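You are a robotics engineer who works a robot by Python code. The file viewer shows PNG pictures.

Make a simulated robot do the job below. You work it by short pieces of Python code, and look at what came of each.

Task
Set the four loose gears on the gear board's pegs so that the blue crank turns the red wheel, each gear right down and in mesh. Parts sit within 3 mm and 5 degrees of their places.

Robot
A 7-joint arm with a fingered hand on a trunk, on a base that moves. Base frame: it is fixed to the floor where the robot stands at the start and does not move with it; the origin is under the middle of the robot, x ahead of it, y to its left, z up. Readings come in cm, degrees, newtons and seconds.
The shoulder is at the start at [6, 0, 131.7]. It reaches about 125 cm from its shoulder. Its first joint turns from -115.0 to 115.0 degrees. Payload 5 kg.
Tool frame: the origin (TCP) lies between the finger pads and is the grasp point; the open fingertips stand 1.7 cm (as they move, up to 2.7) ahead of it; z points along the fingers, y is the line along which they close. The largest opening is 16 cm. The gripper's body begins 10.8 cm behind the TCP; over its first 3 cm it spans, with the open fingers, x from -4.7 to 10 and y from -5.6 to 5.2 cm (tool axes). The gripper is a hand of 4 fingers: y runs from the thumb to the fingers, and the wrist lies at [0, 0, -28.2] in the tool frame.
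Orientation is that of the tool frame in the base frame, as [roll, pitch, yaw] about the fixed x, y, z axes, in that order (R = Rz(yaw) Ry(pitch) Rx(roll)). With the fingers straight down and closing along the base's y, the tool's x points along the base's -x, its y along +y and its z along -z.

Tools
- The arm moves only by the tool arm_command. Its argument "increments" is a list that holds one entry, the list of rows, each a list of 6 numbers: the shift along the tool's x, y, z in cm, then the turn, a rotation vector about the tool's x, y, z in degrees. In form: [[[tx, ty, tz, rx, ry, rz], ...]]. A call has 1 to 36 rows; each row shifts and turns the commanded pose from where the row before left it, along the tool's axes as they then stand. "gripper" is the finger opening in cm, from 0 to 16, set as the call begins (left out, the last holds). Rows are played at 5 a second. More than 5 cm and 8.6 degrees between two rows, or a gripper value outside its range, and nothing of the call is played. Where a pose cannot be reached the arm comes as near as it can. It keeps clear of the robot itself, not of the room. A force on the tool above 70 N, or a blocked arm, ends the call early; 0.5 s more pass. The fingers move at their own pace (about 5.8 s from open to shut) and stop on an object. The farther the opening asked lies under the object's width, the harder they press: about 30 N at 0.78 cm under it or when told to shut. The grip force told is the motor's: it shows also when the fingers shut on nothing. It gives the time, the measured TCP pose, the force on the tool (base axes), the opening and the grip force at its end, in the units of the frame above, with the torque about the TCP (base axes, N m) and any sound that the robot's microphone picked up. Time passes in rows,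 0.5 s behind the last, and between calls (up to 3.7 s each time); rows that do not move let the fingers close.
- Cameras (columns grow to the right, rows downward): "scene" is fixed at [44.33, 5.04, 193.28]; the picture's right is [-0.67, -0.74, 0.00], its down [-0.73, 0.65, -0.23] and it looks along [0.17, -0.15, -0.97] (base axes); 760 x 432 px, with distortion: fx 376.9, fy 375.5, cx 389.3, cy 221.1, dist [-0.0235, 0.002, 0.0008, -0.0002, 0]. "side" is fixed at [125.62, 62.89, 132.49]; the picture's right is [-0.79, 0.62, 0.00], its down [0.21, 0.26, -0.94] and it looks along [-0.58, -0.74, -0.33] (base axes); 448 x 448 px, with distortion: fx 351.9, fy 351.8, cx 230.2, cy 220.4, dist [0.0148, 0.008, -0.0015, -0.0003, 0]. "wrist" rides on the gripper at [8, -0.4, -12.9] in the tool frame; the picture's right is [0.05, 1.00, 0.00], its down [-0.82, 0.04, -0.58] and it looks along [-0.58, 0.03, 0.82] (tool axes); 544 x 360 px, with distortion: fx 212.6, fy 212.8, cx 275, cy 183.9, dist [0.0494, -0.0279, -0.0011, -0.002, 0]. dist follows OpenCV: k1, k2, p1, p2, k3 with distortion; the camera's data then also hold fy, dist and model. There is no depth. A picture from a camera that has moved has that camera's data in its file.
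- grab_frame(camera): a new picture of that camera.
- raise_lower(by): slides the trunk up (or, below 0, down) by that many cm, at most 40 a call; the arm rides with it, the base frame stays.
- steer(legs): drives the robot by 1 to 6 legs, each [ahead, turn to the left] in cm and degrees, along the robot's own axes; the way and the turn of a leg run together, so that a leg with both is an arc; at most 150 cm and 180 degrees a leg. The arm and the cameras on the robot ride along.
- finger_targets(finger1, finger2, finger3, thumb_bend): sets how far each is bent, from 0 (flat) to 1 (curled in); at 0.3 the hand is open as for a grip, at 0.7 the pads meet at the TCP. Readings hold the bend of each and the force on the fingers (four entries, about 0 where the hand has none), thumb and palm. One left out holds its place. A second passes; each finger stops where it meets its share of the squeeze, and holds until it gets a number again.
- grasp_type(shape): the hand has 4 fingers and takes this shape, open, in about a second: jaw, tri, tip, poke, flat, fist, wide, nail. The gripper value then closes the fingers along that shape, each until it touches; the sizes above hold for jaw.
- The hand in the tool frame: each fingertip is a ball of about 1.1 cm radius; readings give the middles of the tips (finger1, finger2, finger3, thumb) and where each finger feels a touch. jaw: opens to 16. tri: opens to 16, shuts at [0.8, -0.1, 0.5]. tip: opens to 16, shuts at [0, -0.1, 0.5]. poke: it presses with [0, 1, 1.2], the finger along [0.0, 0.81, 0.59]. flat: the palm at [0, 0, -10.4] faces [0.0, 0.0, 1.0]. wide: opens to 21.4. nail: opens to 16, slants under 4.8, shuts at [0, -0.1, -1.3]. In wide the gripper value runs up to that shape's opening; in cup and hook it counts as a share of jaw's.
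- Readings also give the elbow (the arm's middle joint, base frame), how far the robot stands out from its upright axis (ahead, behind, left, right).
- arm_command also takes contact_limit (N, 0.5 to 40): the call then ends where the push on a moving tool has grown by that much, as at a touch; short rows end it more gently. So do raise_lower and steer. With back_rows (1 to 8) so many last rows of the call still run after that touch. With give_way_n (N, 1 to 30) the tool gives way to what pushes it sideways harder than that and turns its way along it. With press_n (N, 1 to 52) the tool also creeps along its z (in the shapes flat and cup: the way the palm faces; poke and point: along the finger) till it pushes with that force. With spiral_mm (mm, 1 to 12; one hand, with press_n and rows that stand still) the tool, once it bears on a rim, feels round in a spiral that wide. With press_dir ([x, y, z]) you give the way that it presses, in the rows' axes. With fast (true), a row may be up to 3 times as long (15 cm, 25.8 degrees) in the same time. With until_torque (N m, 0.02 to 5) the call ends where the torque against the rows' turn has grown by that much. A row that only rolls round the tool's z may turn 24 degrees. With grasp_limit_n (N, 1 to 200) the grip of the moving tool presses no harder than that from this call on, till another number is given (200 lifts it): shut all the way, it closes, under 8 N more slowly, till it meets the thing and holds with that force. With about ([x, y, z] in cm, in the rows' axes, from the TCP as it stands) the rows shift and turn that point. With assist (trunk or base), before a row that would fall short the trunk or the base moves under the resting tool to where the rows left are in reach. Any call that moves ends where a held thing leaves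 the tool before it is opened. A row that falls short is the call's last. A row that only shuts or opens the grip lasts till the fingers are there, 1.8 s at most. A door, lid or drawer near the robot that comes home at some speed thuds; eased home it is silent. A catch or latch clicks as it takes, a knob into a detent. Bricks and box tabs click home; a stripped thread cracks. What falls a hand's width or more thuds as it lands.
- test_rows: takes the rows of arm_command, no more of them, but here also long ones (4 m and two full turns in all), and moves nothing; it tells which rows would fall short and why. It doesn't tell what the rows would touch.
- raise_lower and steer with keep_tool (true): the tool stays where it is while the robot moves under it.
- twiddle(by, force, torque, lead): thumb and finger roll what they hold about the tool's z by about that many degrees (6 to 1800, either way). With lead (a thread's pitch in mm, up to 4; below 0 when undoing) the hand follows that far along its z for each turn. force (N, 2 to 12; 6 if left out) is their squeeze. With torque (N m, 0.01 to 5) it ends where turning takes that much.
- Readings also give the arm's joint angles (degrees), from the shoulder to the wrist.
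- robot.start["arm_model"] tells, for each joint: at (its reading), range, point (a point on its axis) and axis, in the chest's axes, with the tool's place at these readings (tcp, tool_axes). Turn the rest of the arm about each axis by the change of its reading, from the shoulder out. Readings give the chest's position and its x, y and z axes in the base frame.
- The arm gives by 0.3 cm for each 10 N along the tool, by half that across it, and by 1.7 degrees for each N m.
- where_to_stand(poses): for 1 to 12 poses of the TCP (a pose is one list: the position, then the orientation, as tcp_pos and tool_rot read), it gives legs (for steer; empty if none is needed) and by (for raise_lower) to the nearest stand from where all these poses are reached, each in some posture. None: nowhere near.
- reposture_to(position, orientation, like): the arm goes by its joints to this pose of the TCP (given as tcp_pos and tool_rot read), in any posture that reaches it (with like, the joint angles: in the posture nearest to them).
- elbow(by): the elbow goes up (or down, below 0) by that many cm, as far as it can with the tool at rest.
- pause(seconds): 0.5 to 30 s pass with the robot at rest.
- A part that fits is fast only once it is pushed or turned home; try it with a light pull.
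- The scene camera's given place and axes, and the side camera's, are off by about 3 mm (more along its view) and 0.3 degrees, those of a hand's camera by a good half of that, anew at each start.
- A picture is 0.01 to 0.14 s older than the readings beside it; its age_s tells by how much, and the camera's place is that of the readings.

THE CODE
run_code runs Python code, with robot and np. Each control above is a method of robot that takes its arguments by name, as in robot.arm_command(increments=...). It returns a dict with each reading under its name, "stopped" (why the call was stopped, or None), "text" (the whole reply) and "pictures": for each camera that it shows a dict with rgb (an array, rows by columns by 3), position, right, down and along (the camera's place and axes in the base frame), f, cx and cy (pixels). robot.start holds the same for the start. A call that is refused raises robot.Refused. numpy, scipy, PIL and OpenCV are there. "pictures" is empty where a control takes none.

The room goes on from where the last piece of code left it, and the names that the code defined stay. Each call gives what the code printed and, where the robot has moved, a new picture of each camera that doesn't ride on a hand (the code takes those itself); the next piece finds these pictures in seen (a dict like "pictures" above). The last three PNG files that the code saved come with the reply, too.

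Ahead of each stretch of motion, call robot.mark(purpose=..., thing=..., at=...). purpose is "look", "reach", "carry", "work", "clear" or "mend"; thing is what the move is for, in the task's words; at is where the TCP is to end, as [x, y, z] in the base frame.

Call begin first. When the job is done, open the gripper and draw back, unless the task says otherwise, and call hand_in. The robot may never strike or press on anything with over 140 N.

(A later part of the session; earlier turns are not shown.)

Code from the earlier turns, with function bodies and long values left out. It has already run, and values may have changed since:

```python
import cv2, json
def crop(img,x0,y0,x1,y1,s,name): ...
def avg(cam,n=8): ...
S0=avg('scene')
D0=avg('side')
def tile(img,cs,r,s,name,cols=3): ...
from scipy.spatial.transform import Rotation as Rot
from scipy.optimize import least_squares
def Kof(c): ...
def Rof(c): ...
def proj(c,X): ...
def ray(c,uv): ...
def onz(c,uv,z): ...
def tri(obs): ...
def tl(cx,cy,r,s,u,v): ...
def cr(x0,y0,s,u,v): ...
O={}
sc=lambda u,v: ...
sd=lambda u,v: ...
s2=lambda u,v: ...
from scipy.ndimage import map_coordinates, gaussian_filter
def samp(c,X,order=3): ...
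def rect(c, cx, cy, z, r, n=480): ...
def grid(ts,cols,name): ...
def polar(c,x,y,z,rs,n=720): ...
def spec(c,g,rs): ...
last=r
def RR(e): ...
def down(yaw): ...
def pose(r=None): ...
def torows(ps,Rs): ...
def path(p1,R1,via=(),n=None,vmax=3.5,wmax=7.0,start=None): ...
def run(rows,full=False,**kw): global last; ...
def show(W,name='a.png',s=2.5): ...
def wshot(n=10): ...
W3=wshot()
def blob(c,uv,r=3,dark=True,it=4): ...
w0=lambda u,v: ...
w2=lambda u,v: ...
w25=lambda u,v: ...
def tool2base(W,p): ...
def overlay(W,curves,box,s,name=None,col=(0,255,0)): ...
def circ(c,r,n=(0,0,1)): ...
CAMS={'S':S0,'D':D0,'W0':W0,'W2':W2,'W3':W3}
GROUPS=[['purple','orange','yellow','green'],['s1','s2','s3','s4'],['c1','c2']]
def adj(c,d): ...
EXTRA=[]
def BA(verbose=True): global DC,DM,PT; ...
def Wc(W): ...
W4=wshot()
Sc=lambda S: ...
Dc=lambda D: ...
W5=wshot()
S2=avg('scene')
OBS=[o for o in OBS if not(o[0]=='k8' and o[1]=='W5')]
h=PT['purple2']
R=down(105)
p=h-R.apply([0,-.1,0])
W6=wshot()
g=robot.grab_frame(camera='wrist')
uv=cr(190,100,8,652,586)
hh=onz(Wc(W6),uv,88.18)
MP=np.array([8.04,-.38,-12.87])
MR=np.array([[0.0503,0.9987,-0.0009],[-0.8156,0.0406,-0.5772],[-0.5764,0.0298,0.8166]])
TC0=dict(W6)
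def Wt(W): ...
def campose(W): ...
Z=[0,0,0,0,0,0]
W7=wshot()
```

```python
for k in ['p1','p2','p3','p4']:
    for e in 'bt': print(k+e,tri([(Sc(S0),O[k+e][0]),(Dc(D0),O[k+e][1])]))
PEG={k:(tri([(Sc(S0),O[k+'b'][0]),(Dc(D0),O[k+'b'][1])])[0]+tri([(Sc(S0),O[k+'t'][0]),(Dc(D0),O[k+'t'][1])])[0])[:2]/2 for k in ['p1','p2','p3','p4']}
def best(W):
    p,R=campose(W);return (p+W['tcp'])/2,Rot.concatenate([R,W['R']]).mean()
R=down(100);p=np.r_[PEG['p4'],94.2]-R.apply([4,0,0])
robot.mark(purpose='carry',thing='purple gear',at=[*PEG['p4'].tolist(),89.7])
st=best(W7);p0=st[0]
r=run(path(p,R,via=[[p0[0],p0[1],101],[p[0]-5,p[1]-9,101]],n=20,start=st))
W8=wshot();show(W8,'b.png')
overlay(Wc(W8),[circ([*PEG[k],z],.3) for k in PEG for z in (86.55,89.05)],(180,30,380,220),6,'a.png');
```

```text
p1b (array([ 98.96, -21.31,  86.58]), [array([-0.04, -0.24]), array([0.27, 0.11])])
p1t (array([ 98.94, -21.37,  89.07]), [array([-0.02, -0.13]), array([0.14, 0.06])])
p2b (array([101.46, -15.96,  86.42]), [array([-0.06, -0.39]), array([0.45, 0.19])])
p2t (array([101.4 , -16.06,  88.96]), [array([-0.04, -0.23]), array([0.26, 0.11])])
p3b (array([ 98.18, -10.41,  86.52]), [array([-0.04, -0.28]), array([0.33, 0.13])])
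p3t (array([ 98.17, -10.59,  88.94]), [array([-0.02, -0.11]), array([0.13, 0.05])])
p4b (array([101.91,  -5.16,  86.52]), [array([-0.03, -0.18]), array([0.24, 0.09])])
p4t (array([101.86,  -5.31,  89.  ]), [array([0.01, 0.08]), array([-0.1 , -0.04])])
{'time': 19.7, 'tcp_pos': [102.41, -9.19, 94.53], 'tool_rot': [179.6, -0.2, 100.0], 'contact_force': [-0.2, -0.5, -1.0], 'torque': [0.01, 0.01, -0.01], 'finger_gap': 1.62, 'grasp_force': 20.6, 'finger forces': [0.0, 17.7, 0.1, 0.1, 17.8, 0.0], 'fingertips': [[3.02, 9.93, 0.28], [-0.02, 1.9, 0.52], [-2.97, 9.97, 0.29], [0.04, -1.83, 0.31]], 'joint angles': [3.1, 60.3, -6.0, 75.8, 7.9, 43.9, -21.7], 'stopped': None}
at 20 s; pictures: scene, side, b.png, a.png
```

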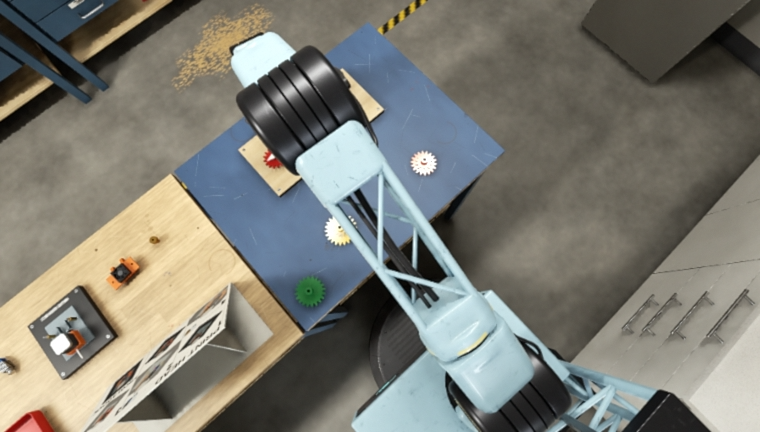

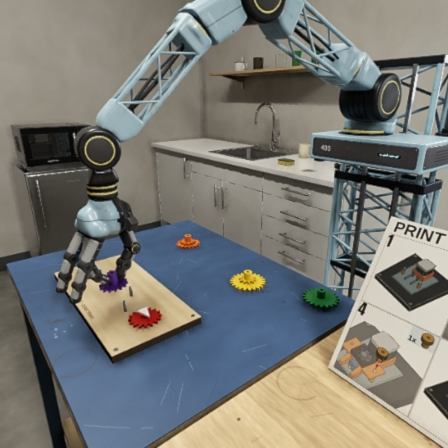

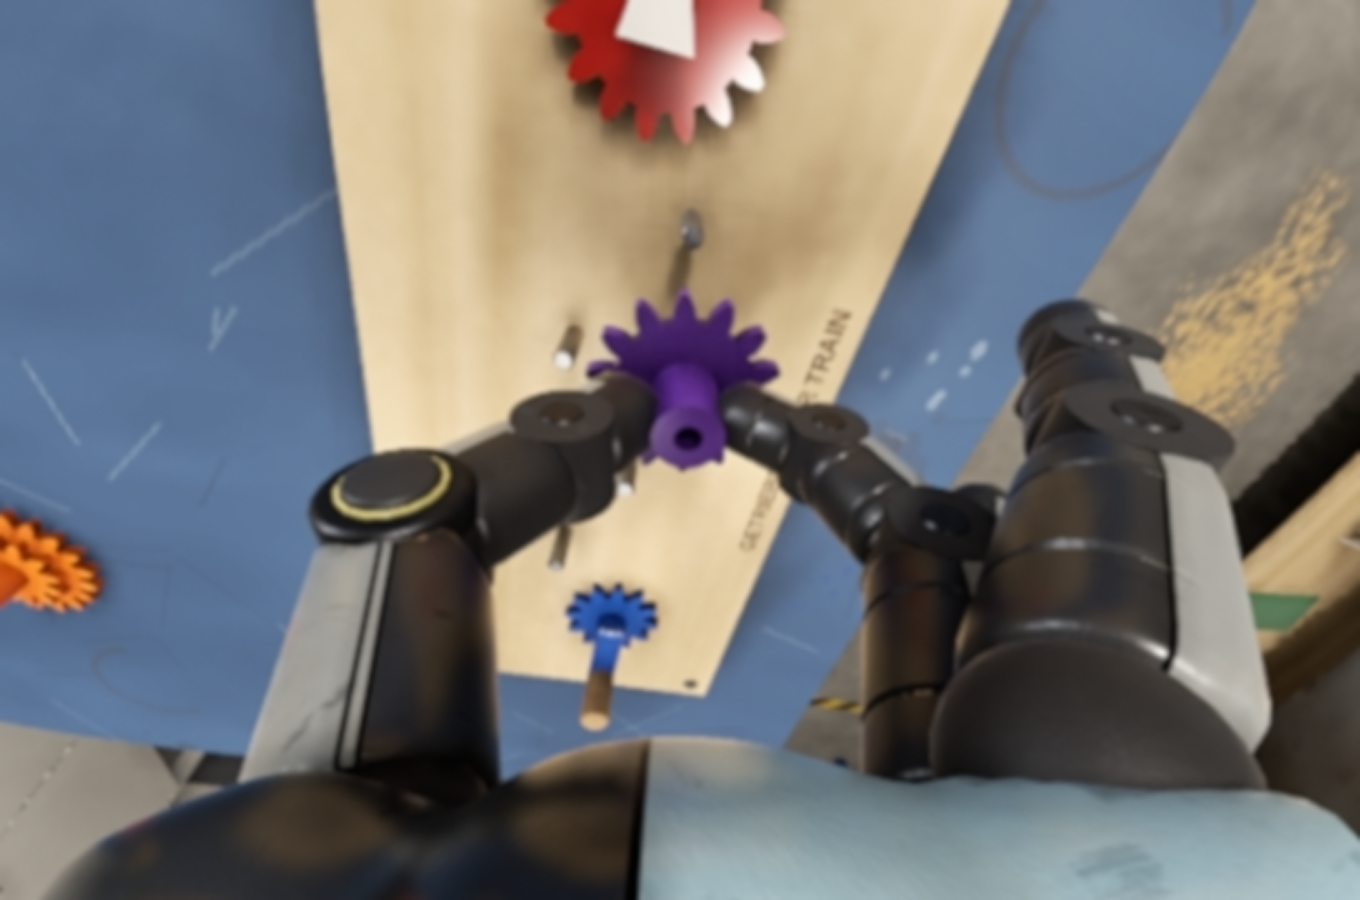

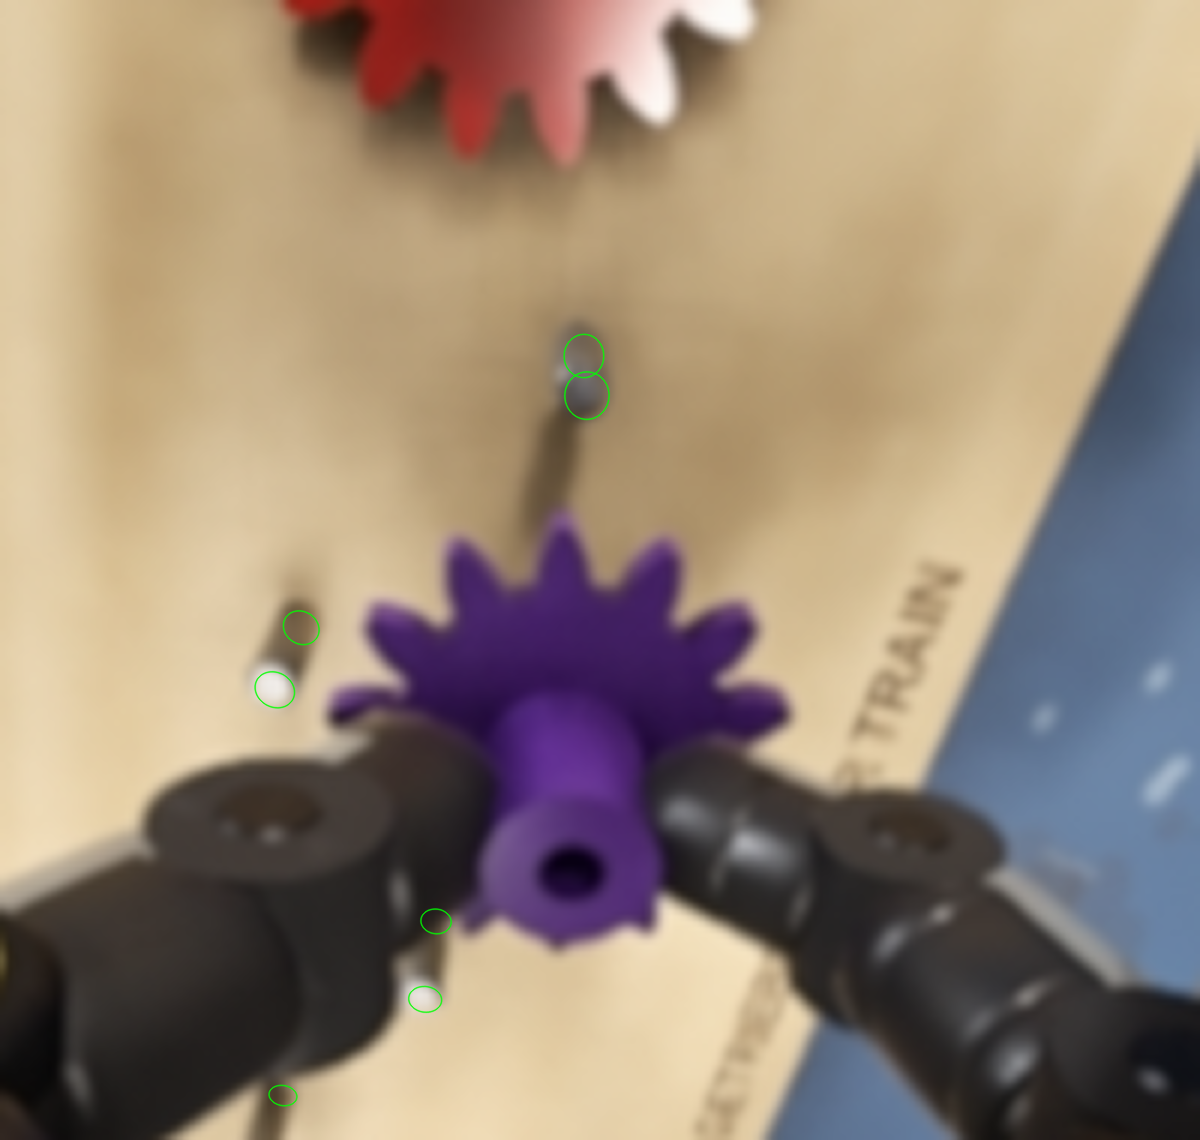

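```python
PROF=np.array([-.5,.36,.33,.33,.27,.09]) # root dr, tip dr, half widths at root, mid, pitch, tip
def outline(N,prof=None):
    pr=PROF if prof is None else prof
    rp=.2*N;rs=np.array([rp+pr[0],rp-.22,rp,rp+pr[1]]);w=pr[2:6]
    rr=np.interp(np.arange(10),[0,3,5,9],rs);ww=np.polyval(np.polyfit(rs-rp,w,2),rr-rp)
    a=np.arcsin(ww/rr)
    r1=np.r_[rr,rr[-1],rr[::-1],rr[0]];a1=np.r_[-a,0,a[::-1],np.pi/N]
    A=(a1[None]+2*np.pi/N*np.arange(N)[:,None]).ravel();Rr=np.tile(r1,N)
    return np.c_[Rr*np.cos(A),Rr*np.sin(A)]
def gR(q): return Rot.from_rotvec([q[4],q[5],0],degrees=True)*Rot.from_rotvec([0,0,q[3]],degrees=True)
def gpts(q,xy,z): return q[:3]+gR(q).apply(np.c_[xy,np.full(len(xy),z)])   # q: bottom centre, phase, tilt x, tilt y ; z up
def cxy(r,n=40): t=np.arange(n)*2*np.pi/n;return r*np.c_[np.cos(t),np.sin(t)]
def curves(q,parts,prof=None):
    out=[]
    for P_ in parts:
        if P_[0]=='g':
            _,N,z0,z1,dp,mode=P_;q2=np.array(q[:6],float);q2[3]+=(q[6] if dp is None else dp);o=outline(N,prof)
            out+=[(gpts(q2,o,z1),mode+'t'),(gpts(q2,o,z0),mode+'b')]
        else: out.append((gpts(np.array(q[:6],float),cxy(P_[1]),P_[2]),'c'))
    return out
def inpoly(poly,pts):
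    c=poly.astype(np.float32).reshape(-1,1,2);return np.array([cv2.pointPolygonTest(c,(float(x),float(y)),True) for x,y in pts])
def fitgear(c,q0,parts,sig,mask=None,prior=None,srch=(3,2.5,2,1.5,1.5),fitprof=False,gmin=3,extra=None,verbose=True):
    img=gaussian_filter(c['rgb'].astype(np.float32),(.4,.4,0));q=np.array(q0,float);qp=np.array(q0 if prior is None else prior,float);pr=PROF.copy();nq=len(q)
    for sr in srch:
        cv=curves(q,parts,pr);uv=[proj(c,X) for X,_ in cv];T=[]
        for i,((X,m),u) in enumerate(zip(cv,uv)):
            t=np.roll(u,-1,0)-np.roll(u,1,0);wl=np.linalg.norm(t,axis=1)/2;n=np.c_[t[:,1],-t[:,0]]/np.linalg.norm(t,axis=1)[:,None]
            ok=np.ones(len(u),bool)
            if m in('st','sb'):
                o=uv[i+1] if m=='st' else uv[i-1]
                for f in (.3,.65,1): ok&=inpoly(u+f*(o-u),u)<0.02
            if m=='tb': ok[:]=False
            H,Wd=img.shape[:2];ok&=(u[:,0]>3)&(u[:,0]<Wd-4)&(u[:,1]>3)&(u[:,1]<H-4)
            if mask is not None and m!='c':
                ui=np.clip(np.round(u).astype(int),0,[Wd-1,H-1]);ok&=mask[ui[:,1],ui[:,0]]>0
            s=np.arange(-sr-.5,sr+.51,.125);Pp=u[:,None]+n[:,None]*s[None,:,None]
            v=np.stack([map_coordinates(img[...,k],[Pp[...,1],Pp[...,0]],order=3,mode='nearest') for k in range(3)],-1)
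            g=np.linalg.norm(v[:,8:]-v[:,:-8],axis=2);j=g.argmax(1);gm=g.max(1);ok&=(j>0)&(j<g.shape[1]-1)&(gm>gmin)
            T.append((ok,u+n*s[4:-4][j][:,None],n,np.sqrt(np.minimum(wl,3)/3)*np.minimum(1,gm/20)))
        def res(x):
            p_=x[nq:] if fitprof else pr
            out=[(((proj(c,X)-t)*n).sum(1)*w)[ok]/.25 for (X,_),(ok,t,n,w) in zip(curves(x[:nq],parts,p_),T)]
            out.append((x[:nq]-qp)/sig)
            if extra: out.append(np.atleast_1d(extra(x[:nq])))
            return np.concatenate(out)
        so=least_squares(res,np.r_[q,pr] if fitprof else q,loss='soft_l1',f_scale=1.5,x_scale='jac')
        q=so.x[:nq]
        if fitprof: pr=so.x[nq:]
    if verbose: print('fit',q,'sd',np.sqrt(np.diag(np.linalg.pinv(so.jac.T@so.jac)))[:nq],'rms',round(float(np.sqrt(np.mean(so.fun**2))*.25),2),'n',len(so.fun),pr if fitprof else '')
    return (q,pr) if fitprof else q
# hand frame H: tool frame turned so that z is up (x same, y flipped)
FL=np.diag([1,-1,-1.])
def Wh(W):
    c=Wt(W)
    for k in('position','right','down','along'): c[k]=FL@c[k]
    return c
FM=np.ones((360,544),np.uint8)
for poly in ([(0,900),(0,620),(300,470),(400,440),(510,395),(590,372),(625,366),(660,385),(665,480),(620,520),(505,580),(505,900)],[(712,395),(740,378),(830,392),(900,440),(1010,470),(1010,290),(1360,290),(1360,900),(850,900),(850,570),(720,460)],[(640,400),(735,400),(735,475),(640,475)],[(0,735),(1360,735),(1360,900),(0,900)]):
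    cv2.fillPoly(FM,[np.round(np.array(poly)/2.5).astype(np.int32)],0)
PARTS={'purple':[('g',14,0,.6,0,'s'),('c',.35,3.4)],'red':[('g',16,0.05,.65,0,'s')],'blue':[('g',12,0.05,.65,0,'s')]}
def gshow(c,qs,box,s,name): return overlay(c,[X for q,p_ in qs for X,m in curves(q,p_) if m[-1]!='b'],box,s,name)
# profile from the gear as it stood on the table
c=adj(W5,DM+DC['W5'])
q,pr=fitgear(c,[*PT['purple2'][:2],84.75,106,0,0],PARTS['purple'],np.array([1,1,.01,20,.05,.05]),fitprof=True)
gshow(c,[(q,PARTS['purple'])],(220,90,320,180),8,'c.png')
q,pr=fitgear(Wh(W8),[0,0,-3.15,-2,0,0],PARTS['purple'],np.array([1,1,.1,20,10,10]),FM,fitprof=True)
gshow(Wh(W8),[(q,PARTS['purple']+[('c',1,3.4)])],(220,105,330,200),10,'a.png')
X=tri([(Sc(S0),cr(262,80,12,157,930)),(Dc(D0),s2(900,865))])[0];print(X)
qr=fitgear(Sc(S0),[X[0],X[1],86.5,0,0,0],PARTS['red'],np.array([1,1,.01,20,.05,.05]),srch=(1.5,1,1))
qr2,pr=fitgear(Wc(W8),qr,PARTS['red'],np.array([1,1,.01,20,.05,.05]),fitprof=True)
gshow(Wc(W8),[(qr2,PARTS['red'])],(205,0,325,105),10,'b.png');
```

```text
code18:7: RuntimeWarning: invalid value encountered in arcsin
  a=np.arcsin(ww/rr)
fit [ 74.13 -48.32  84.75 104.19  -0.05  -0.02] sd [0.01 0.01 0.01 0.09 0.06 0.05] rms 0.27 n 338 [-0.48  0.26 -0.02  1.42 -0.91  0.43]
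fit [-0.11  0.01 -3.02  2.14  2.6   0.79] sd [0.05 0.01 0.11 0.18 0.25 0.38] rms 0.18 n 177 [-0.47  0.29  1.7  -4.22  4.49 -1.03]
[99.81  0.46 87.07]
fit [99.81  0.48 86.5   0.13  0.   -0.  ] sd [0.02 0.02 0.01 0.3  0.05 0.05] rms 0.1 n 334 
fit [99.73  0.48 86.5  -0.16  0.   -0.  ] sd [0.   0.   0.01 0.07 0.05 0.05] rms 0.2 n 175 [-0.42  0.36  0.88 -0.99  1.37 -0.13]
at 20 s; pictures: c.png, a.png, b.png
```

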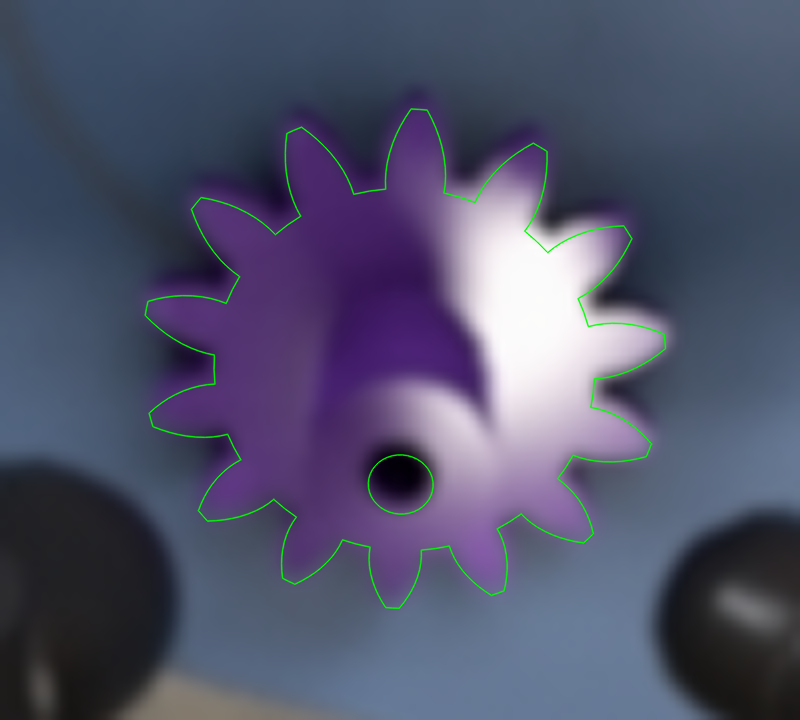

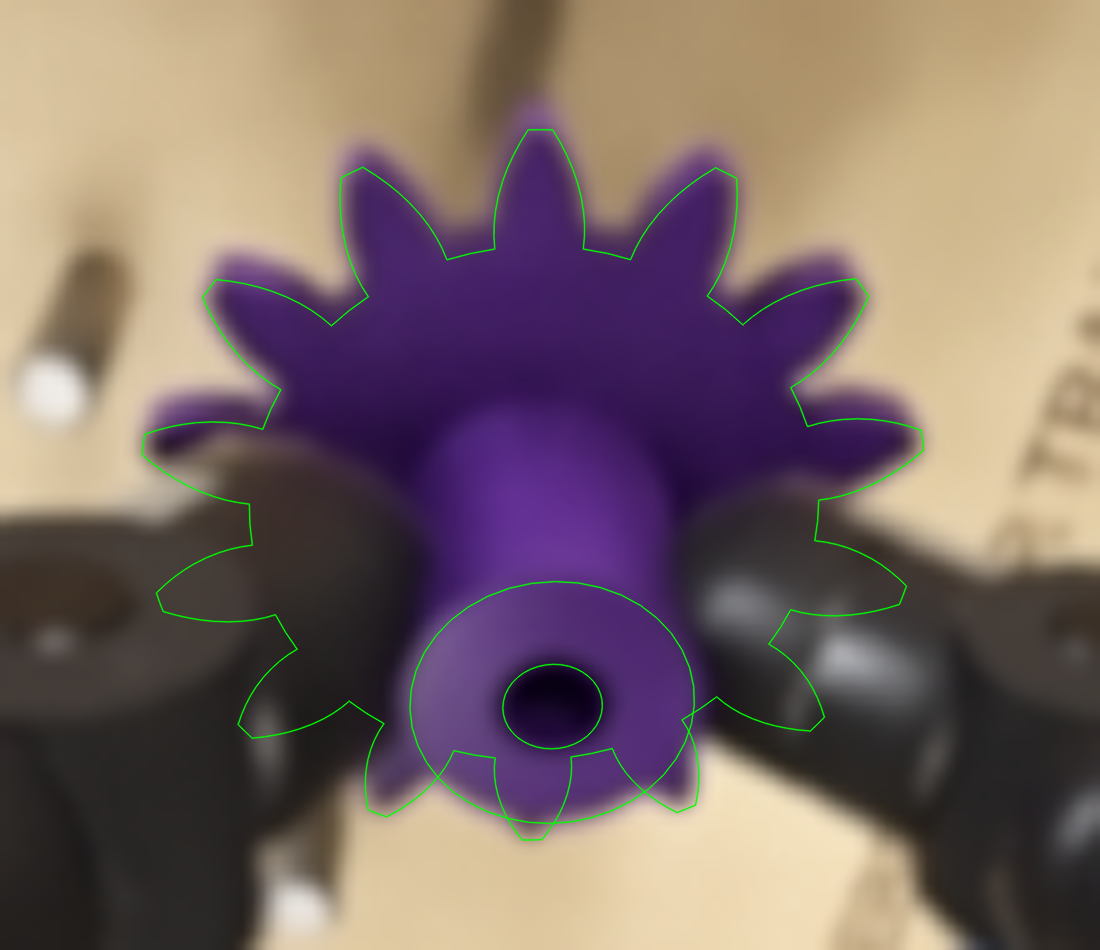

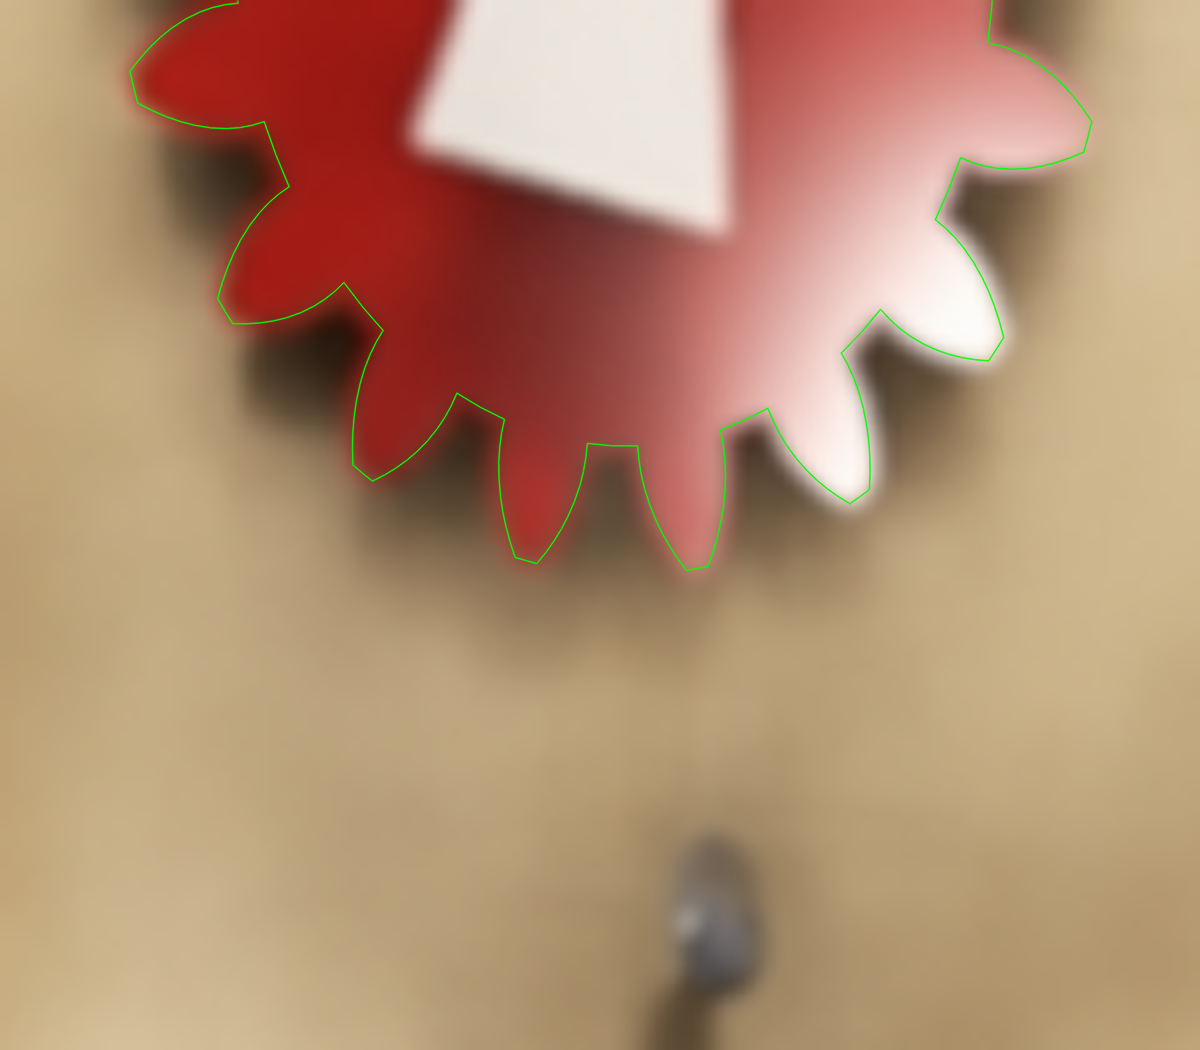

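```python
PROF=np.array([-.46,.32,.33,.32,.26,.09])
for W in (W3,W5,W6):
  for H in (3.2,3.4):
    pp=[('g',14,0,.6,0,'s'),('c',.35,H)]
    p_,R_=campose(W);h=PT['purple'] if W is W3 else PT['purple2']
    q0=FL@R_.inv().apply(h-p_)-[0,0,H];print(H,q0,end=' ')
    fitgear(Wh(W),[*q0,-1,0,0],pp,np.array([1,1,.05,20,10,10]),FM if W is W6 else None)
for W in (W7,W8):
  for H in (3.2,3.4):
    pp=[('g',14,0,.6,0,'s'),('c',.35,H)]
    fitgear(Wh(W),[0,0,.28-H,2,0,0],pp,np.array([1,1,.05,20,10,10]),FM)
D3=avg('side')
crop(D3['rgb'],85,255,165,335,14,'b.png')
crop(W8['rgb'],205,75,295,160,14,'a.png')
crop(W8['rgb'],205,180,295,300,10,'c.png')
```

```text
3.2 [-0.5   0.82 -8.96] fit [-0.7   0.82 -9.36 -0.69 -0.39  0.21] sd [0.02 0.01 0.05 0.11 0.25 0.26] rms 0.24 n 340 
3.4 [-0.5   0.82 -9.16] fit [-0.72  0.82 -9.4  -0.67 -0.3   1.63] sd [0.02 0.01 0.05 0.11 0.24 0.25] rms 0.24 n 343 
3.2 [ 0.02  0.25 -6.9 ] fit [-0.35  0.28 -7.52 -0.62 -0.15  0.13] sd [0.02 0.01 0.04 0.11 0.23 0.24] rms 0.28 n 338 
3.4 [ 0.02  0.25 -7.1 ] fit [-0.37  0.28 -7.53 -0.62 -0.15  1.68] sd [0.02 0.01 0.04 0.11 0.22 0.24] rms 0.28 n 341 
3.2 [ 0.06  0.16 -3.09] fit [-0.24  0.12 -3.09 -0.94 -0.18  3.64] sd [0.02 0.02 0.04 0.33 0.36 0.32] rms 0.26 n 157 
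3.4 [ 0.06  0.16 -3.29] fit [-0.29  0.12 -3.14 -0.86 -0.24  5.51] sd [0.02 0.02 0.06 0.32 0.32 0.34] rms 0.25 n 163 
fit [-0.11  0.17 -2.73 -2.32  5.44  1.81] sd [0.02 0.02 0.06 0.31 0.37 0.41] rms 0.27 n 166 
fit [-0.11  0.14 -2.67 -1.77  4.52  4.35] sd [0.02 0.01 0.06 0.29 0.31 0.36] rms 0.3 n 169 
fit [-0.15  0.01 -3.13  1.96  3.12 -1.68] sd [0.01 0.01 0.04 0.18 0.28 0.35] rms 0.24 n 176 
fit [-0.18 -0.   -3.14  2.23  2.53  0.78] sd [0.01 0.01 0.03 0.17 0.25 0.28] rms 0.2 n 177
at 20 s; pictures: b.png, a.png, c.png
```

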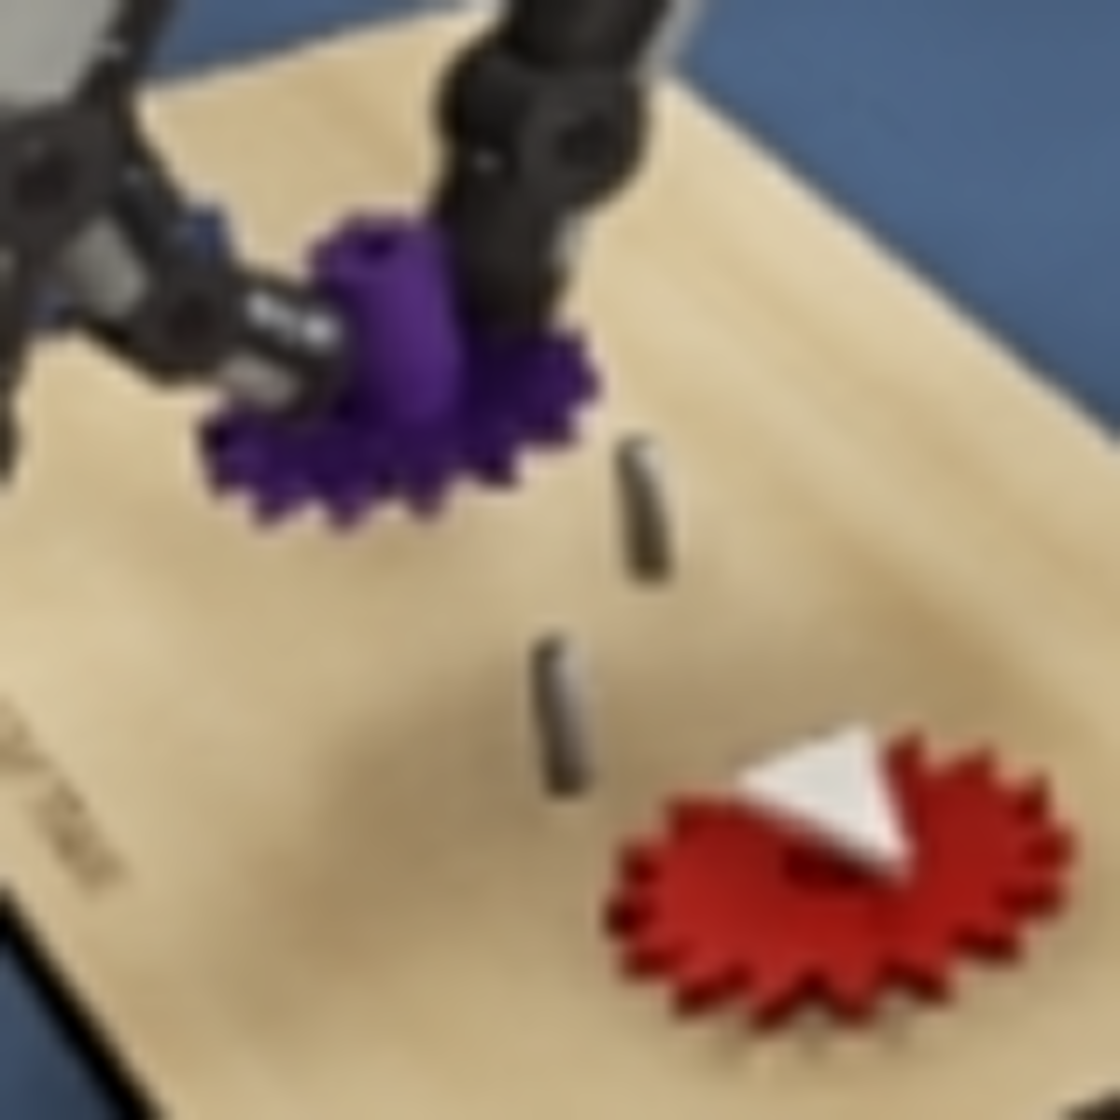

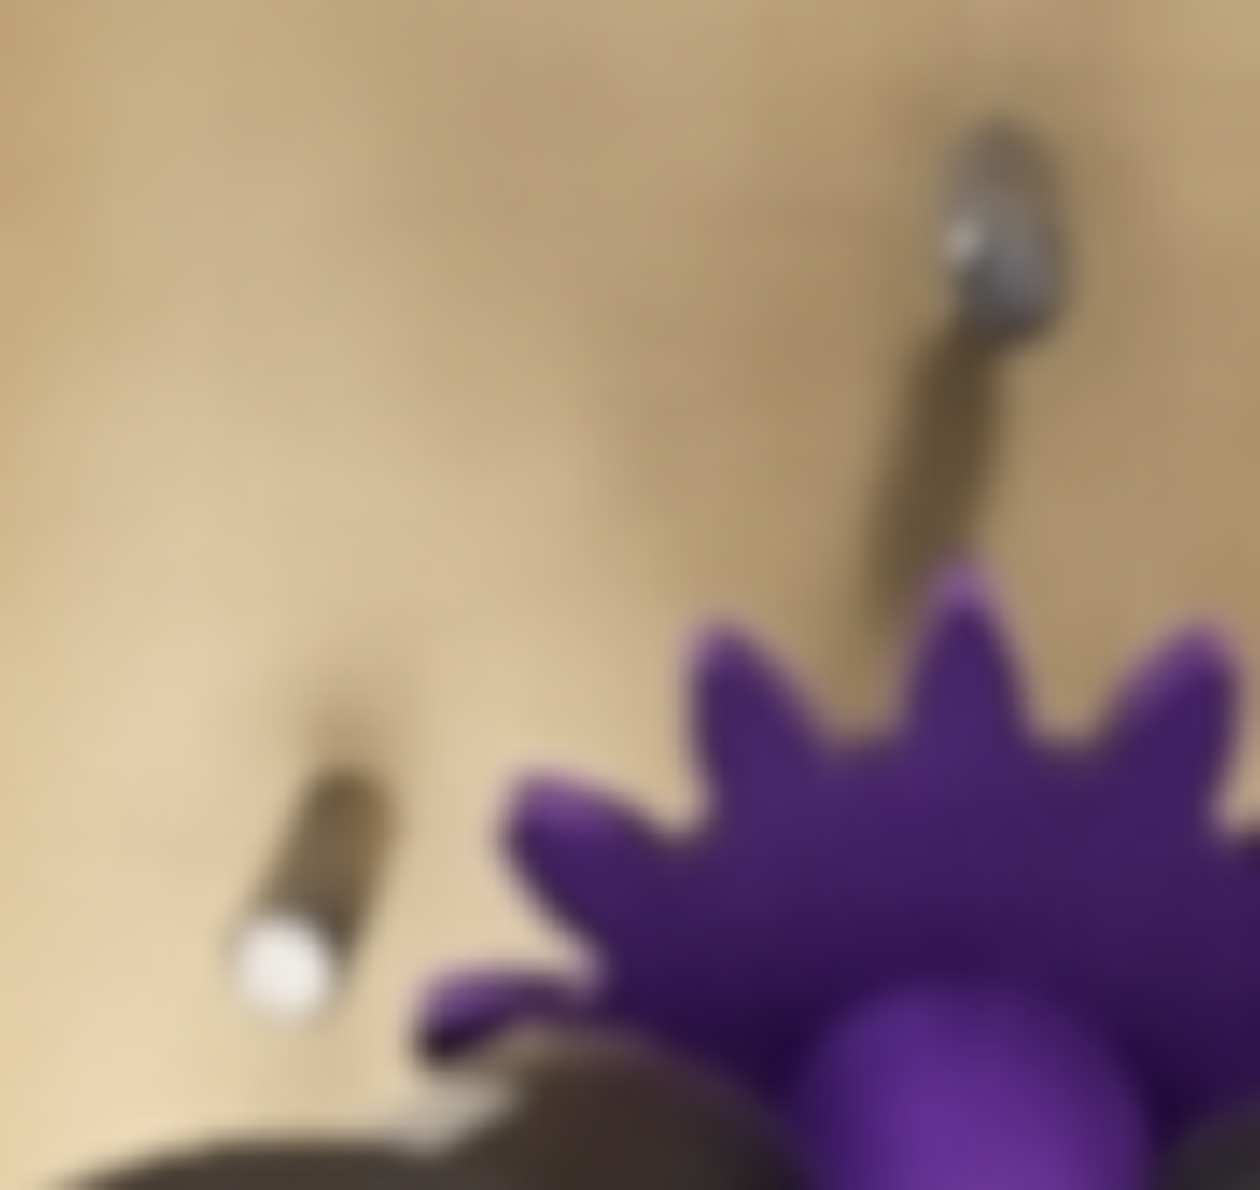

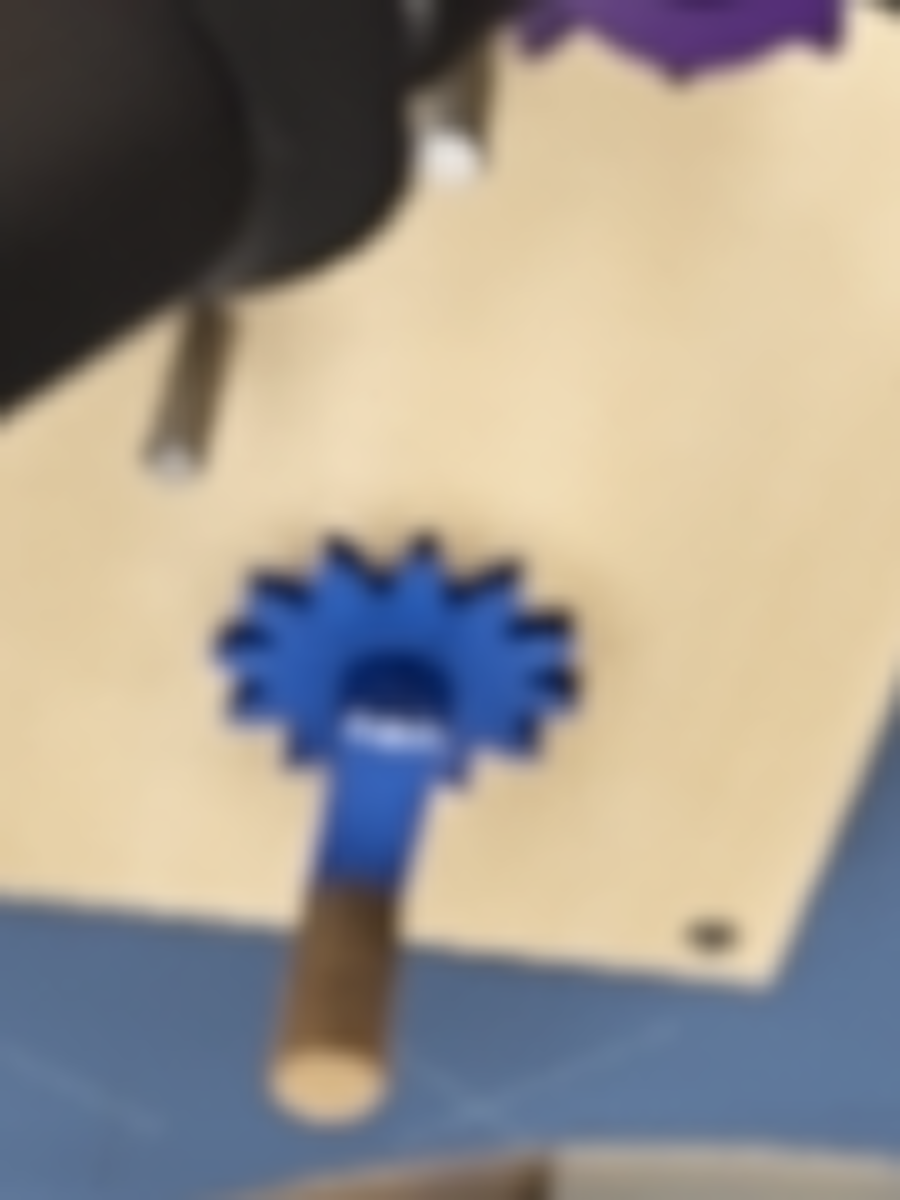

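```python
import inspect
CAMS['W8']=W8
a8=lambda u,v:cr(205,75,14,u,v);c8=lambda u,v:cr(205,180,10,u,v);d3=lambda u,v:cr(85,255,14,u,v);s12=lambda u,v:cr(262,80,12,u,v)
OBS+=[('p4t','W8',a8(1012,285),.4),('p4b','W8',a8(998,168),.5),('p3t','W8',a8(285,968),.4),('p3b','W8',a8(347,815),.5),('p2t','W8',c8(449,155),.4),('p1t','W8',c8(175,453),.4),('s1','W8',c8(710,936),.3),('c1','W8',c8(772,994),.5),('knob','W8',c8(328,1086),.4)]
OBS+=[('p1t','D',s2(488,317),.3),('p2t','D',s2(466,451),.3),('p3t','D',s2(727,510),.3),('p4t','D',s2(657,685),.3)]+[(k+'b','D',O[k+'b'][1],.3) for k in PEG]
OBS+=[('p1b','S',s12(847,432),.35),('p2b','S',s12(623,494),.35),('p3b','S',s12(536,711),.35),('p4b','S',s12(286,743),.35),('p1t','S',s12(830,385),.5),('p2t','S',s12(603,451),.5),('p3t','S',s12(517,670),.5),('p4t','S',s12(262,703),.5)]
OBS+=[('held1','W8',cr(220,105,10,553,706),.3),('held1','D',d3(375,244),.25)]
GROUPS[2]+=[k+'b' for k in PEG];GROUPS.append([k+'t' for k in PEG])
EXTRA.append(lambda P_,m:np.concatenate([(P_[k+'t']-P_[k+'b'])[:2]/.005 for k in PEG]))
WS=[.08,.08,.08,.08,.08,.08]
def BA(verbose=True):
    global PT,DC,DM
    names=sorted({o[0] for o in OBS});cn=list(CAMS);X0=[]
    for n in names:
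        ob=[(CAMS[o[1]],o[2]) for o in OBS if o[0]==n];X0.append(tri(ob)[0] if len(ob)>1 else onz(*ob[0],87))
    def unpack(x): return x[:6],dict(zip(cn,x[6:6+6*len(cn)].reshape(-1,6))),dict(zip(names,x[6+6*len(cn):].reshape(-1,3)))
    def res(x,rep=False):
        m,dc,P_=unpack(x);out=[m/[.17,.17,.3,.18,.18,.18]];cs={}
        for n in cn:
            if n[0]=='W': out.append(dc[n]/WS);cs[n]=adj(CAMS[n],m+dc[n])
            else: out.append(dc[n]/[.3,.3,.6,.3,.3,.3]);cs[n]=adj(CAMS[n],dc[n])
        for n in cn:
            ob=[o for o in OBS if o[1]==n]
            if not ob: continue
            e=proj(cs[n],[P_[o[0]] for o in ob])-np.array([o[2] for o in ob]);out.append((e/np.array([o[3] for o in ob])[:,None]).ravel())
            if rep: print(n,dc[n],' '.join(f'{o[0]}({a:.1f},{b:.1f})' for o,(a,b) in zip(ob,e)))
        for g in GROUPS:
            z=np.array([P_[k][2] for k in g if k in P_]);out.append((z-z.mean())/.01)
        for f in EXTRA: out.append(np.atleast_1d(f(P_,m)))
        return np.concatenate(out)
    s=least_squares(res,np.r_[np.zeros(6+6*len(cn)),np.ravel(X0)],loss='soft_l1',f_scale=2.5)
    DM,DC,PT=unpack(s.x);sg=np.sqrt(np.diag(np.linalg.pinv(s.jac.T@s.jac)));sm,_,sp=unpack(sg)
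    if verbose:
        res(s.x,True);print('mount',DM,sm)
        for n in names:
            if n[0]!='k' or n in('k1','knob'): print(n,PT[n],sp[n])
BA()
c8w=adj(W8,DM+DC['W8'])
def handpose(cw):
    # pose of the tool that fits an adjusted hand camera
    t=adj(TC0,DM);R=Rot.from_matrix(Rof(cw).T@Rof(t));return cw['position']-R.apply(t['position']),R
p8,R8=handpose(c8w);print(p8,R8.as_euler('xyz',degrees=True),'hole in H',FL@R8.inv().apply(PT['held1']-p8))
zb=PT['p4b'][2]
qr=fitgear(c8w,[99.8,.48,zb,0,0,0],PARTS['red'],np.array([1,1,.01,20,.05,.05]))
qb=fitgear(c8w,[102.35,-27.2,zb,0,0,0],PARTS['blue'],np.array([1,1,.01,20,.05,.05]))
fitgear(Sc(S0),[102.35,-27.2,zb,0,0,0],PARTS['blue'],np.array([1,1,.01,20,.05,.05]),srch=(1.5,1,1))
pts=np.array([qb[:2]]+[PT[k+'b'][:2] for k in PEG]+[qr[:2]]);print(np.linalg.norm(np.diff(pts,axis=0),axis=1))
qd=fitgear(Dc(D3),[*(p8+R8.apply([-.17,0,3.13])),102,0,2.7],PARTS['purple'],np.array([.1,.05,1,20,5,5]),srch=(1.5,1,1))
print(FL@R8.inv().apply(qd[:3]-p8))
gshow(Dc(D3),[(qd,PARTS['purple']),(qr,PARTS['red'])],(85,255,165,335),14,'a.png');
```

```text
S [ 0.27  0.06  0.15  0.14 -0.31 -0.27] purple(-0.0,0.1) orange(0.0,-0.0) yellow(0.1,0.0) green(-0.0,0.0) s1(0.0,0.0) s2(0.0,0.1) s3(0.1,-0.0) s4(-0.2,-0.1) knob(-0.2,-0.2) c2(-0.5,-0.3) c1(0.1,0.0) t1(0.0,-1.0) purple2(0.0,0.2) p1b(-0.1,0.0) p2b(0.1,0.0) p3b(0.1,0.1) p4b(-0.1,-0.1) p1t(0.2,0.1) p2t(0.3,-0.2) p3t(0.0,0.0) p4t(-0.2,-0.2)
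D [ 0.06  0.09  0.18  0.14 -0.15 -0.08] purple(0.1,-0.0) orange(-0.0,-0.0) yellow(-0.0,0.1) green(-0.0,0.0) s1(-0.0,0.1) s2(0.2,-0.0) s3(0.0,0.1) s4(0.1,-0.1) knob(-0.2,0.0) c2(-0.1,0.2) c1(-0.1,-0.2) t1(-1.0,-0.3) p1t(0.0,-0.0) p2t(-0.1,-0.2) p3t(-0.1,-0.3) p4t(-0.2,-0.1) p1b(0.2,0.3) p2b(0.3,-0.1) p3b(0.0,0.2) p4b(0.2,0.2) held1(-0.1,-0.0)
W0 [ 0.05  0.06  0.02  0.01 -0.07  0.04] purple(0.0,0.1) orange(0.1,-0.0) s2(0.0,0.1) s1(0.1,-2.1) c2(0.5,1.5) c1(0.1,0.5) t1(-0.7,0.9)
W2 [-0.04 -0.04 -0.03 -0.04  0.    0.06] purple(0.1,-0.1) orange(-0.0,-0.0) s2(0.1,-0.2) s1(0.2,0.1) yellow(0.1,0.1) c2(-0.2,0.3) c1(-0.3,-0.1) t1(-0.2,0.0) k1(0.9,-0.7) k2(-0.6,-0.4) k3(0.0,0.2) k4(-0.6,0.3) k5(-0.2,-0.0) k6(-0.3,0.3)
W3 [ 0.01 -0.01  0.04 -0.01  0.01 -0.07] purple(0.1,0.1) s2(0.1,0.1) c2(-0.6,-0.3) k1(-0.1,0.0) k2(0.2,0.1) k3(0.2,-0.2) k4(-0.5,-0.4) k5(-0.1,-0.1) k6(0.0,-0.2) k7(0.1,0.3) k8(0.1,-0.1)
W4 [-0.08  0.    0.06  0.    0.06  0.02] s2(-0.1,-0.0) c2(-0.3,0.3) k1(0.2,0.2) k2(-0.0,-0.2) k3(-0.2,0.1) k4(0.2,0.0) k5(0.1,0.0) k6(-0.1,-0.0) k7(0.0,-0.4) k8(-0.0,0.1)
W5 [ 0.04  0.   -0.1  -0.01 -0.01 -0.02] purple2(0.0,0.1) k3(-0.1,0.0) k4(0.2,0.1) k7(-0.1,0.1) t1(-0.2,-0.4) c2(0.3,-0.2)
W8 [ 0.04  0.   -0.    0.05 -0.04  0.01] p4t(-0.3,-0.7) p4b(0.3,1.4) p3t(0.1,-0.4) p3b(-0.1,0.7) p2t(0.3,-0.2) p1t(0.1,0.2) s1(0.2,0.3) c1(-0.1,-0.4) knob(-0.2,-0.1) held1(-0.0,-0.0)
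mount [ 0.1   0.06 -0.05 -0.01 -0.21  0.19] [0.1  0.13 0.17 0.1  0.11 0.11]
c1 [109.98 -34.9   86.52] [0.12 0.14 0.2 ]
c2 [ 89.84 -34.92  86.52] [0.1  0.09 0.2 ]
green [62.13 18.03 88.2 ] [0.15 0.17 0.21]
held1 [102.61  -9.12  94.93] [0.11 0.13 0.21]
k1 [ 81.81 -35.31  84.74] [0.09 0.09 0.21]
knob [102.35 -30.54  91.43] [0.11 0.17 0.22]
orange [ 68.82 -32.1   88.2 ] [0.09 0.09 0.21]
p1b [ 98.93 -21.42  86.52] [0.1  0.12 0.2 ]
p1t [ 98.93 -21.42  88.9 ] [0.1  0.12 0.2 ]
p2b [101.44 -16.04  86.52] [0.11 0.12 0.2 ]
p2t [101.44 -16.04  88.9 ] [0.11 0.12 0.2 ]
p3b [ 98.2  -10.5   86.52] [0.11 0.11 0.2 ]
p3t [ 98.2 -10.5  88.9] [0.11 0.11 0.2 ]
p4b [101.88  -5.21  86.52] [0.11 0.12 0.2 ]
p4t [101.88  -5.22  88.9 ] [0.11 0.12 0.2 ]
purple [ 79.83 -41.68  88.2 ] [0.09 0.09 0.21]
purple2 [ 74.12 -48.18  88.2 ] [0.09 0.1  0.21]
s1 [108.58 -33.49  86.62] [0.11 0.12 0.21]
s2 [ 91.15 -33.59  86.62] [0.1  0.09 0.21]
s3 [91.03  5.8  86.62] [0.14 0.16 0.21]
s4 [108.39   5.85  86.62] [0.14 0.16 0.21]
t1 [ 55.2  -53.81  84.73] [0.1  0.11 0.21]
yellow [70.02  0.04 88.21] [0.12 0.14 0.21]
[102.43  -9.1   94.51] [179.67  -0.12 100.12] hole in H [-0.06 -0.18  0.42]
fit [99.8   0.42 86.7   0.01 -0.03 -0.01] sd [0.01 0.   0.03 0.07 0.06 0.05] rms 0.47 n 177 
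fit [102.35 -27.39  86.51   0.43   0.04   0.  ] sd [0.01 0.02 0.01 0.31 0.06 0.05] rms 0.21 n 190 
fit [102.35 -27.34  86.52   0.42  -0.     0.  ] sd [0.03 0.03 0.01 0.58 0.05 0.05] rms 0.1 n 225 
[6.88 5.94 6.42 6.44 6.  ]
fit [102.58  -9.26  91.5  104.88   0.68   0.25] sd [0.04 0.05 0.03 0.81 0.59 0.65] rms 0.1 n 193 
[-0.2  -0.1  -3.01]
at 20 s; pictures: a.png
```

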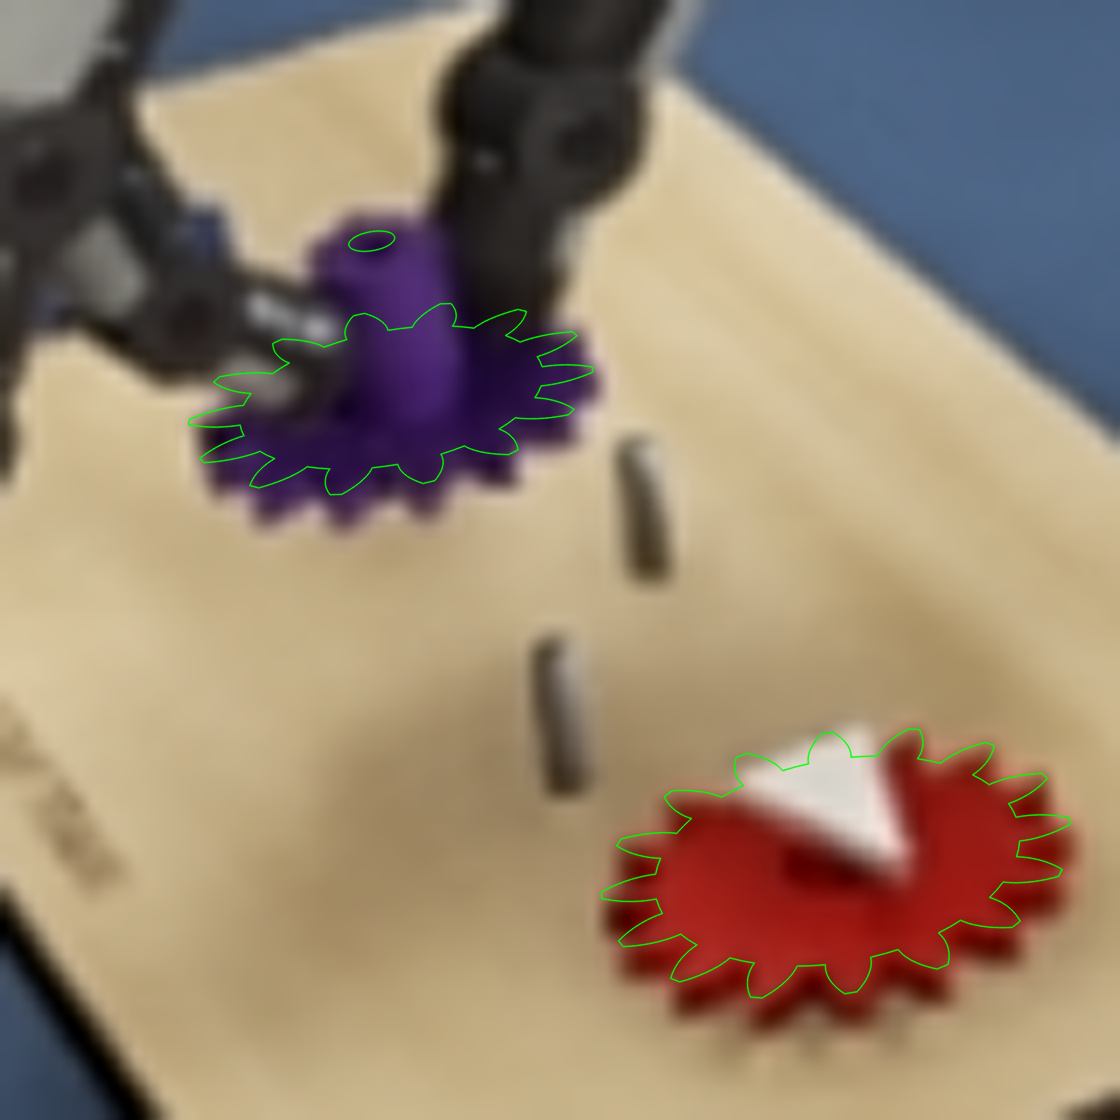

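```python
def meshphase(c1,N1,ph1,c2,N2,near):
    a=np.degrees(np.arctan2(c2[1]-c1[1],c2[0]-c1[0]));ph=a+180+(180-N1*(ph1-a))/N2;P_=360/N2
    return ph+P_*np.round((near-ph)/P_)
def toolfor(qh,xy,z,ph):
    RH=Rot.from_rotvec([0,0,ph],degrees=True)*gR(qh).inv()
    return np.r_[xy,z]-RH.apply(qh[:3]),RH*Rot.from_matrix(FL)
RED=np.array([99.8,.47]);BLUE=np.array([102.35,-27.35])
PEG={k:PT[k+'b'][:2].copy() for k in PEG}
qh=np.array([-.13,-.02,-3.0,2.3,2.2,.5])
ph=meshphase(RED,16,0,PEG['p4'],14,100);print(ph)
p,R=toolfor(qh,PEG['p4'],89.7,ph);print(p,R.as_euler('xyz',degrees=True))
r=run(path(p,R,via=[[p[0],p[1],94.3]],n=6,start=(p8,R8)))
W9=wshot();D4=avg('side');show(W9,'b.png')
print(campose(W9)[0])
qh9=fitgear(Wh(W9),qh,PARTS['purple'],np.array([1,1,.02,20,10,10]),FM)
p9,R9=best(W9)
qd=fitgear(Dc(D4),[*(p9+R9.apply(FL@qh[:3])),ph,0,0],PARTS['purple'],np.array([.1,.05,1,20,5,5]),srch=(1.5,1,1))
overlay(Dc(D4),[circ([*PEG['p4'],z],.3) for z in (86.52,88.9,93.1)],(85,255,165,335),14,'a.png');
overlay(Wc(W9),[circ([*PEG[k],z],.3) for k in PEG for z in (86.52,88.9)]+[curves(np.r_[RED,86.52,0,0,0],PARTS['red'])[0][0]],(180,30,380,240),6,'c.png');
```

```text
94.53456979186102
[101.74  -5.12  92.7 ] [177.8   -0.5   92.24]
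{'time': 21.4, 'tcp_pos': [101.89, -5.24, 92.78], 'tool_rot': [177.9, -0.4, 92.6], 'contact_force': [0.4, 0.0, -0.2], 'torque': [0.01, 0.01, -0.03], 'finger_gap': 1.62, 'grasp_force': 20.3, 'finger forces': [0.0, 18.1, 0.0, 0.1, 18.1, 0.0], 'fingertips': [[3.02, 9.93, 0.28], [-0.02, 1.9, 0.52], [-2.97, 9.97, 0.29], [0.04, -1.83, 0.31]], 'joint angles': [-0.4, 60.2, -7.0, 79.2, 10.6, 39.2, -13.7], 'stopped': None}
[101.77  -5.18  92.68]
fit [-0.15 -0.01 -3.01  2.17  2.62  1.22] sd [0.01 0.01 0.02 0.17 0.23 0.23] rms 0.2 n 178 
fit [101.87  -5.3   89.68  93.94   2.4    0.95] sd [0.04 0.05 0.04 0.8  0.6  0.67] rms 0.12 n 201
at 21 s; pictures: scene, side, b.png, a.png, c.png
```

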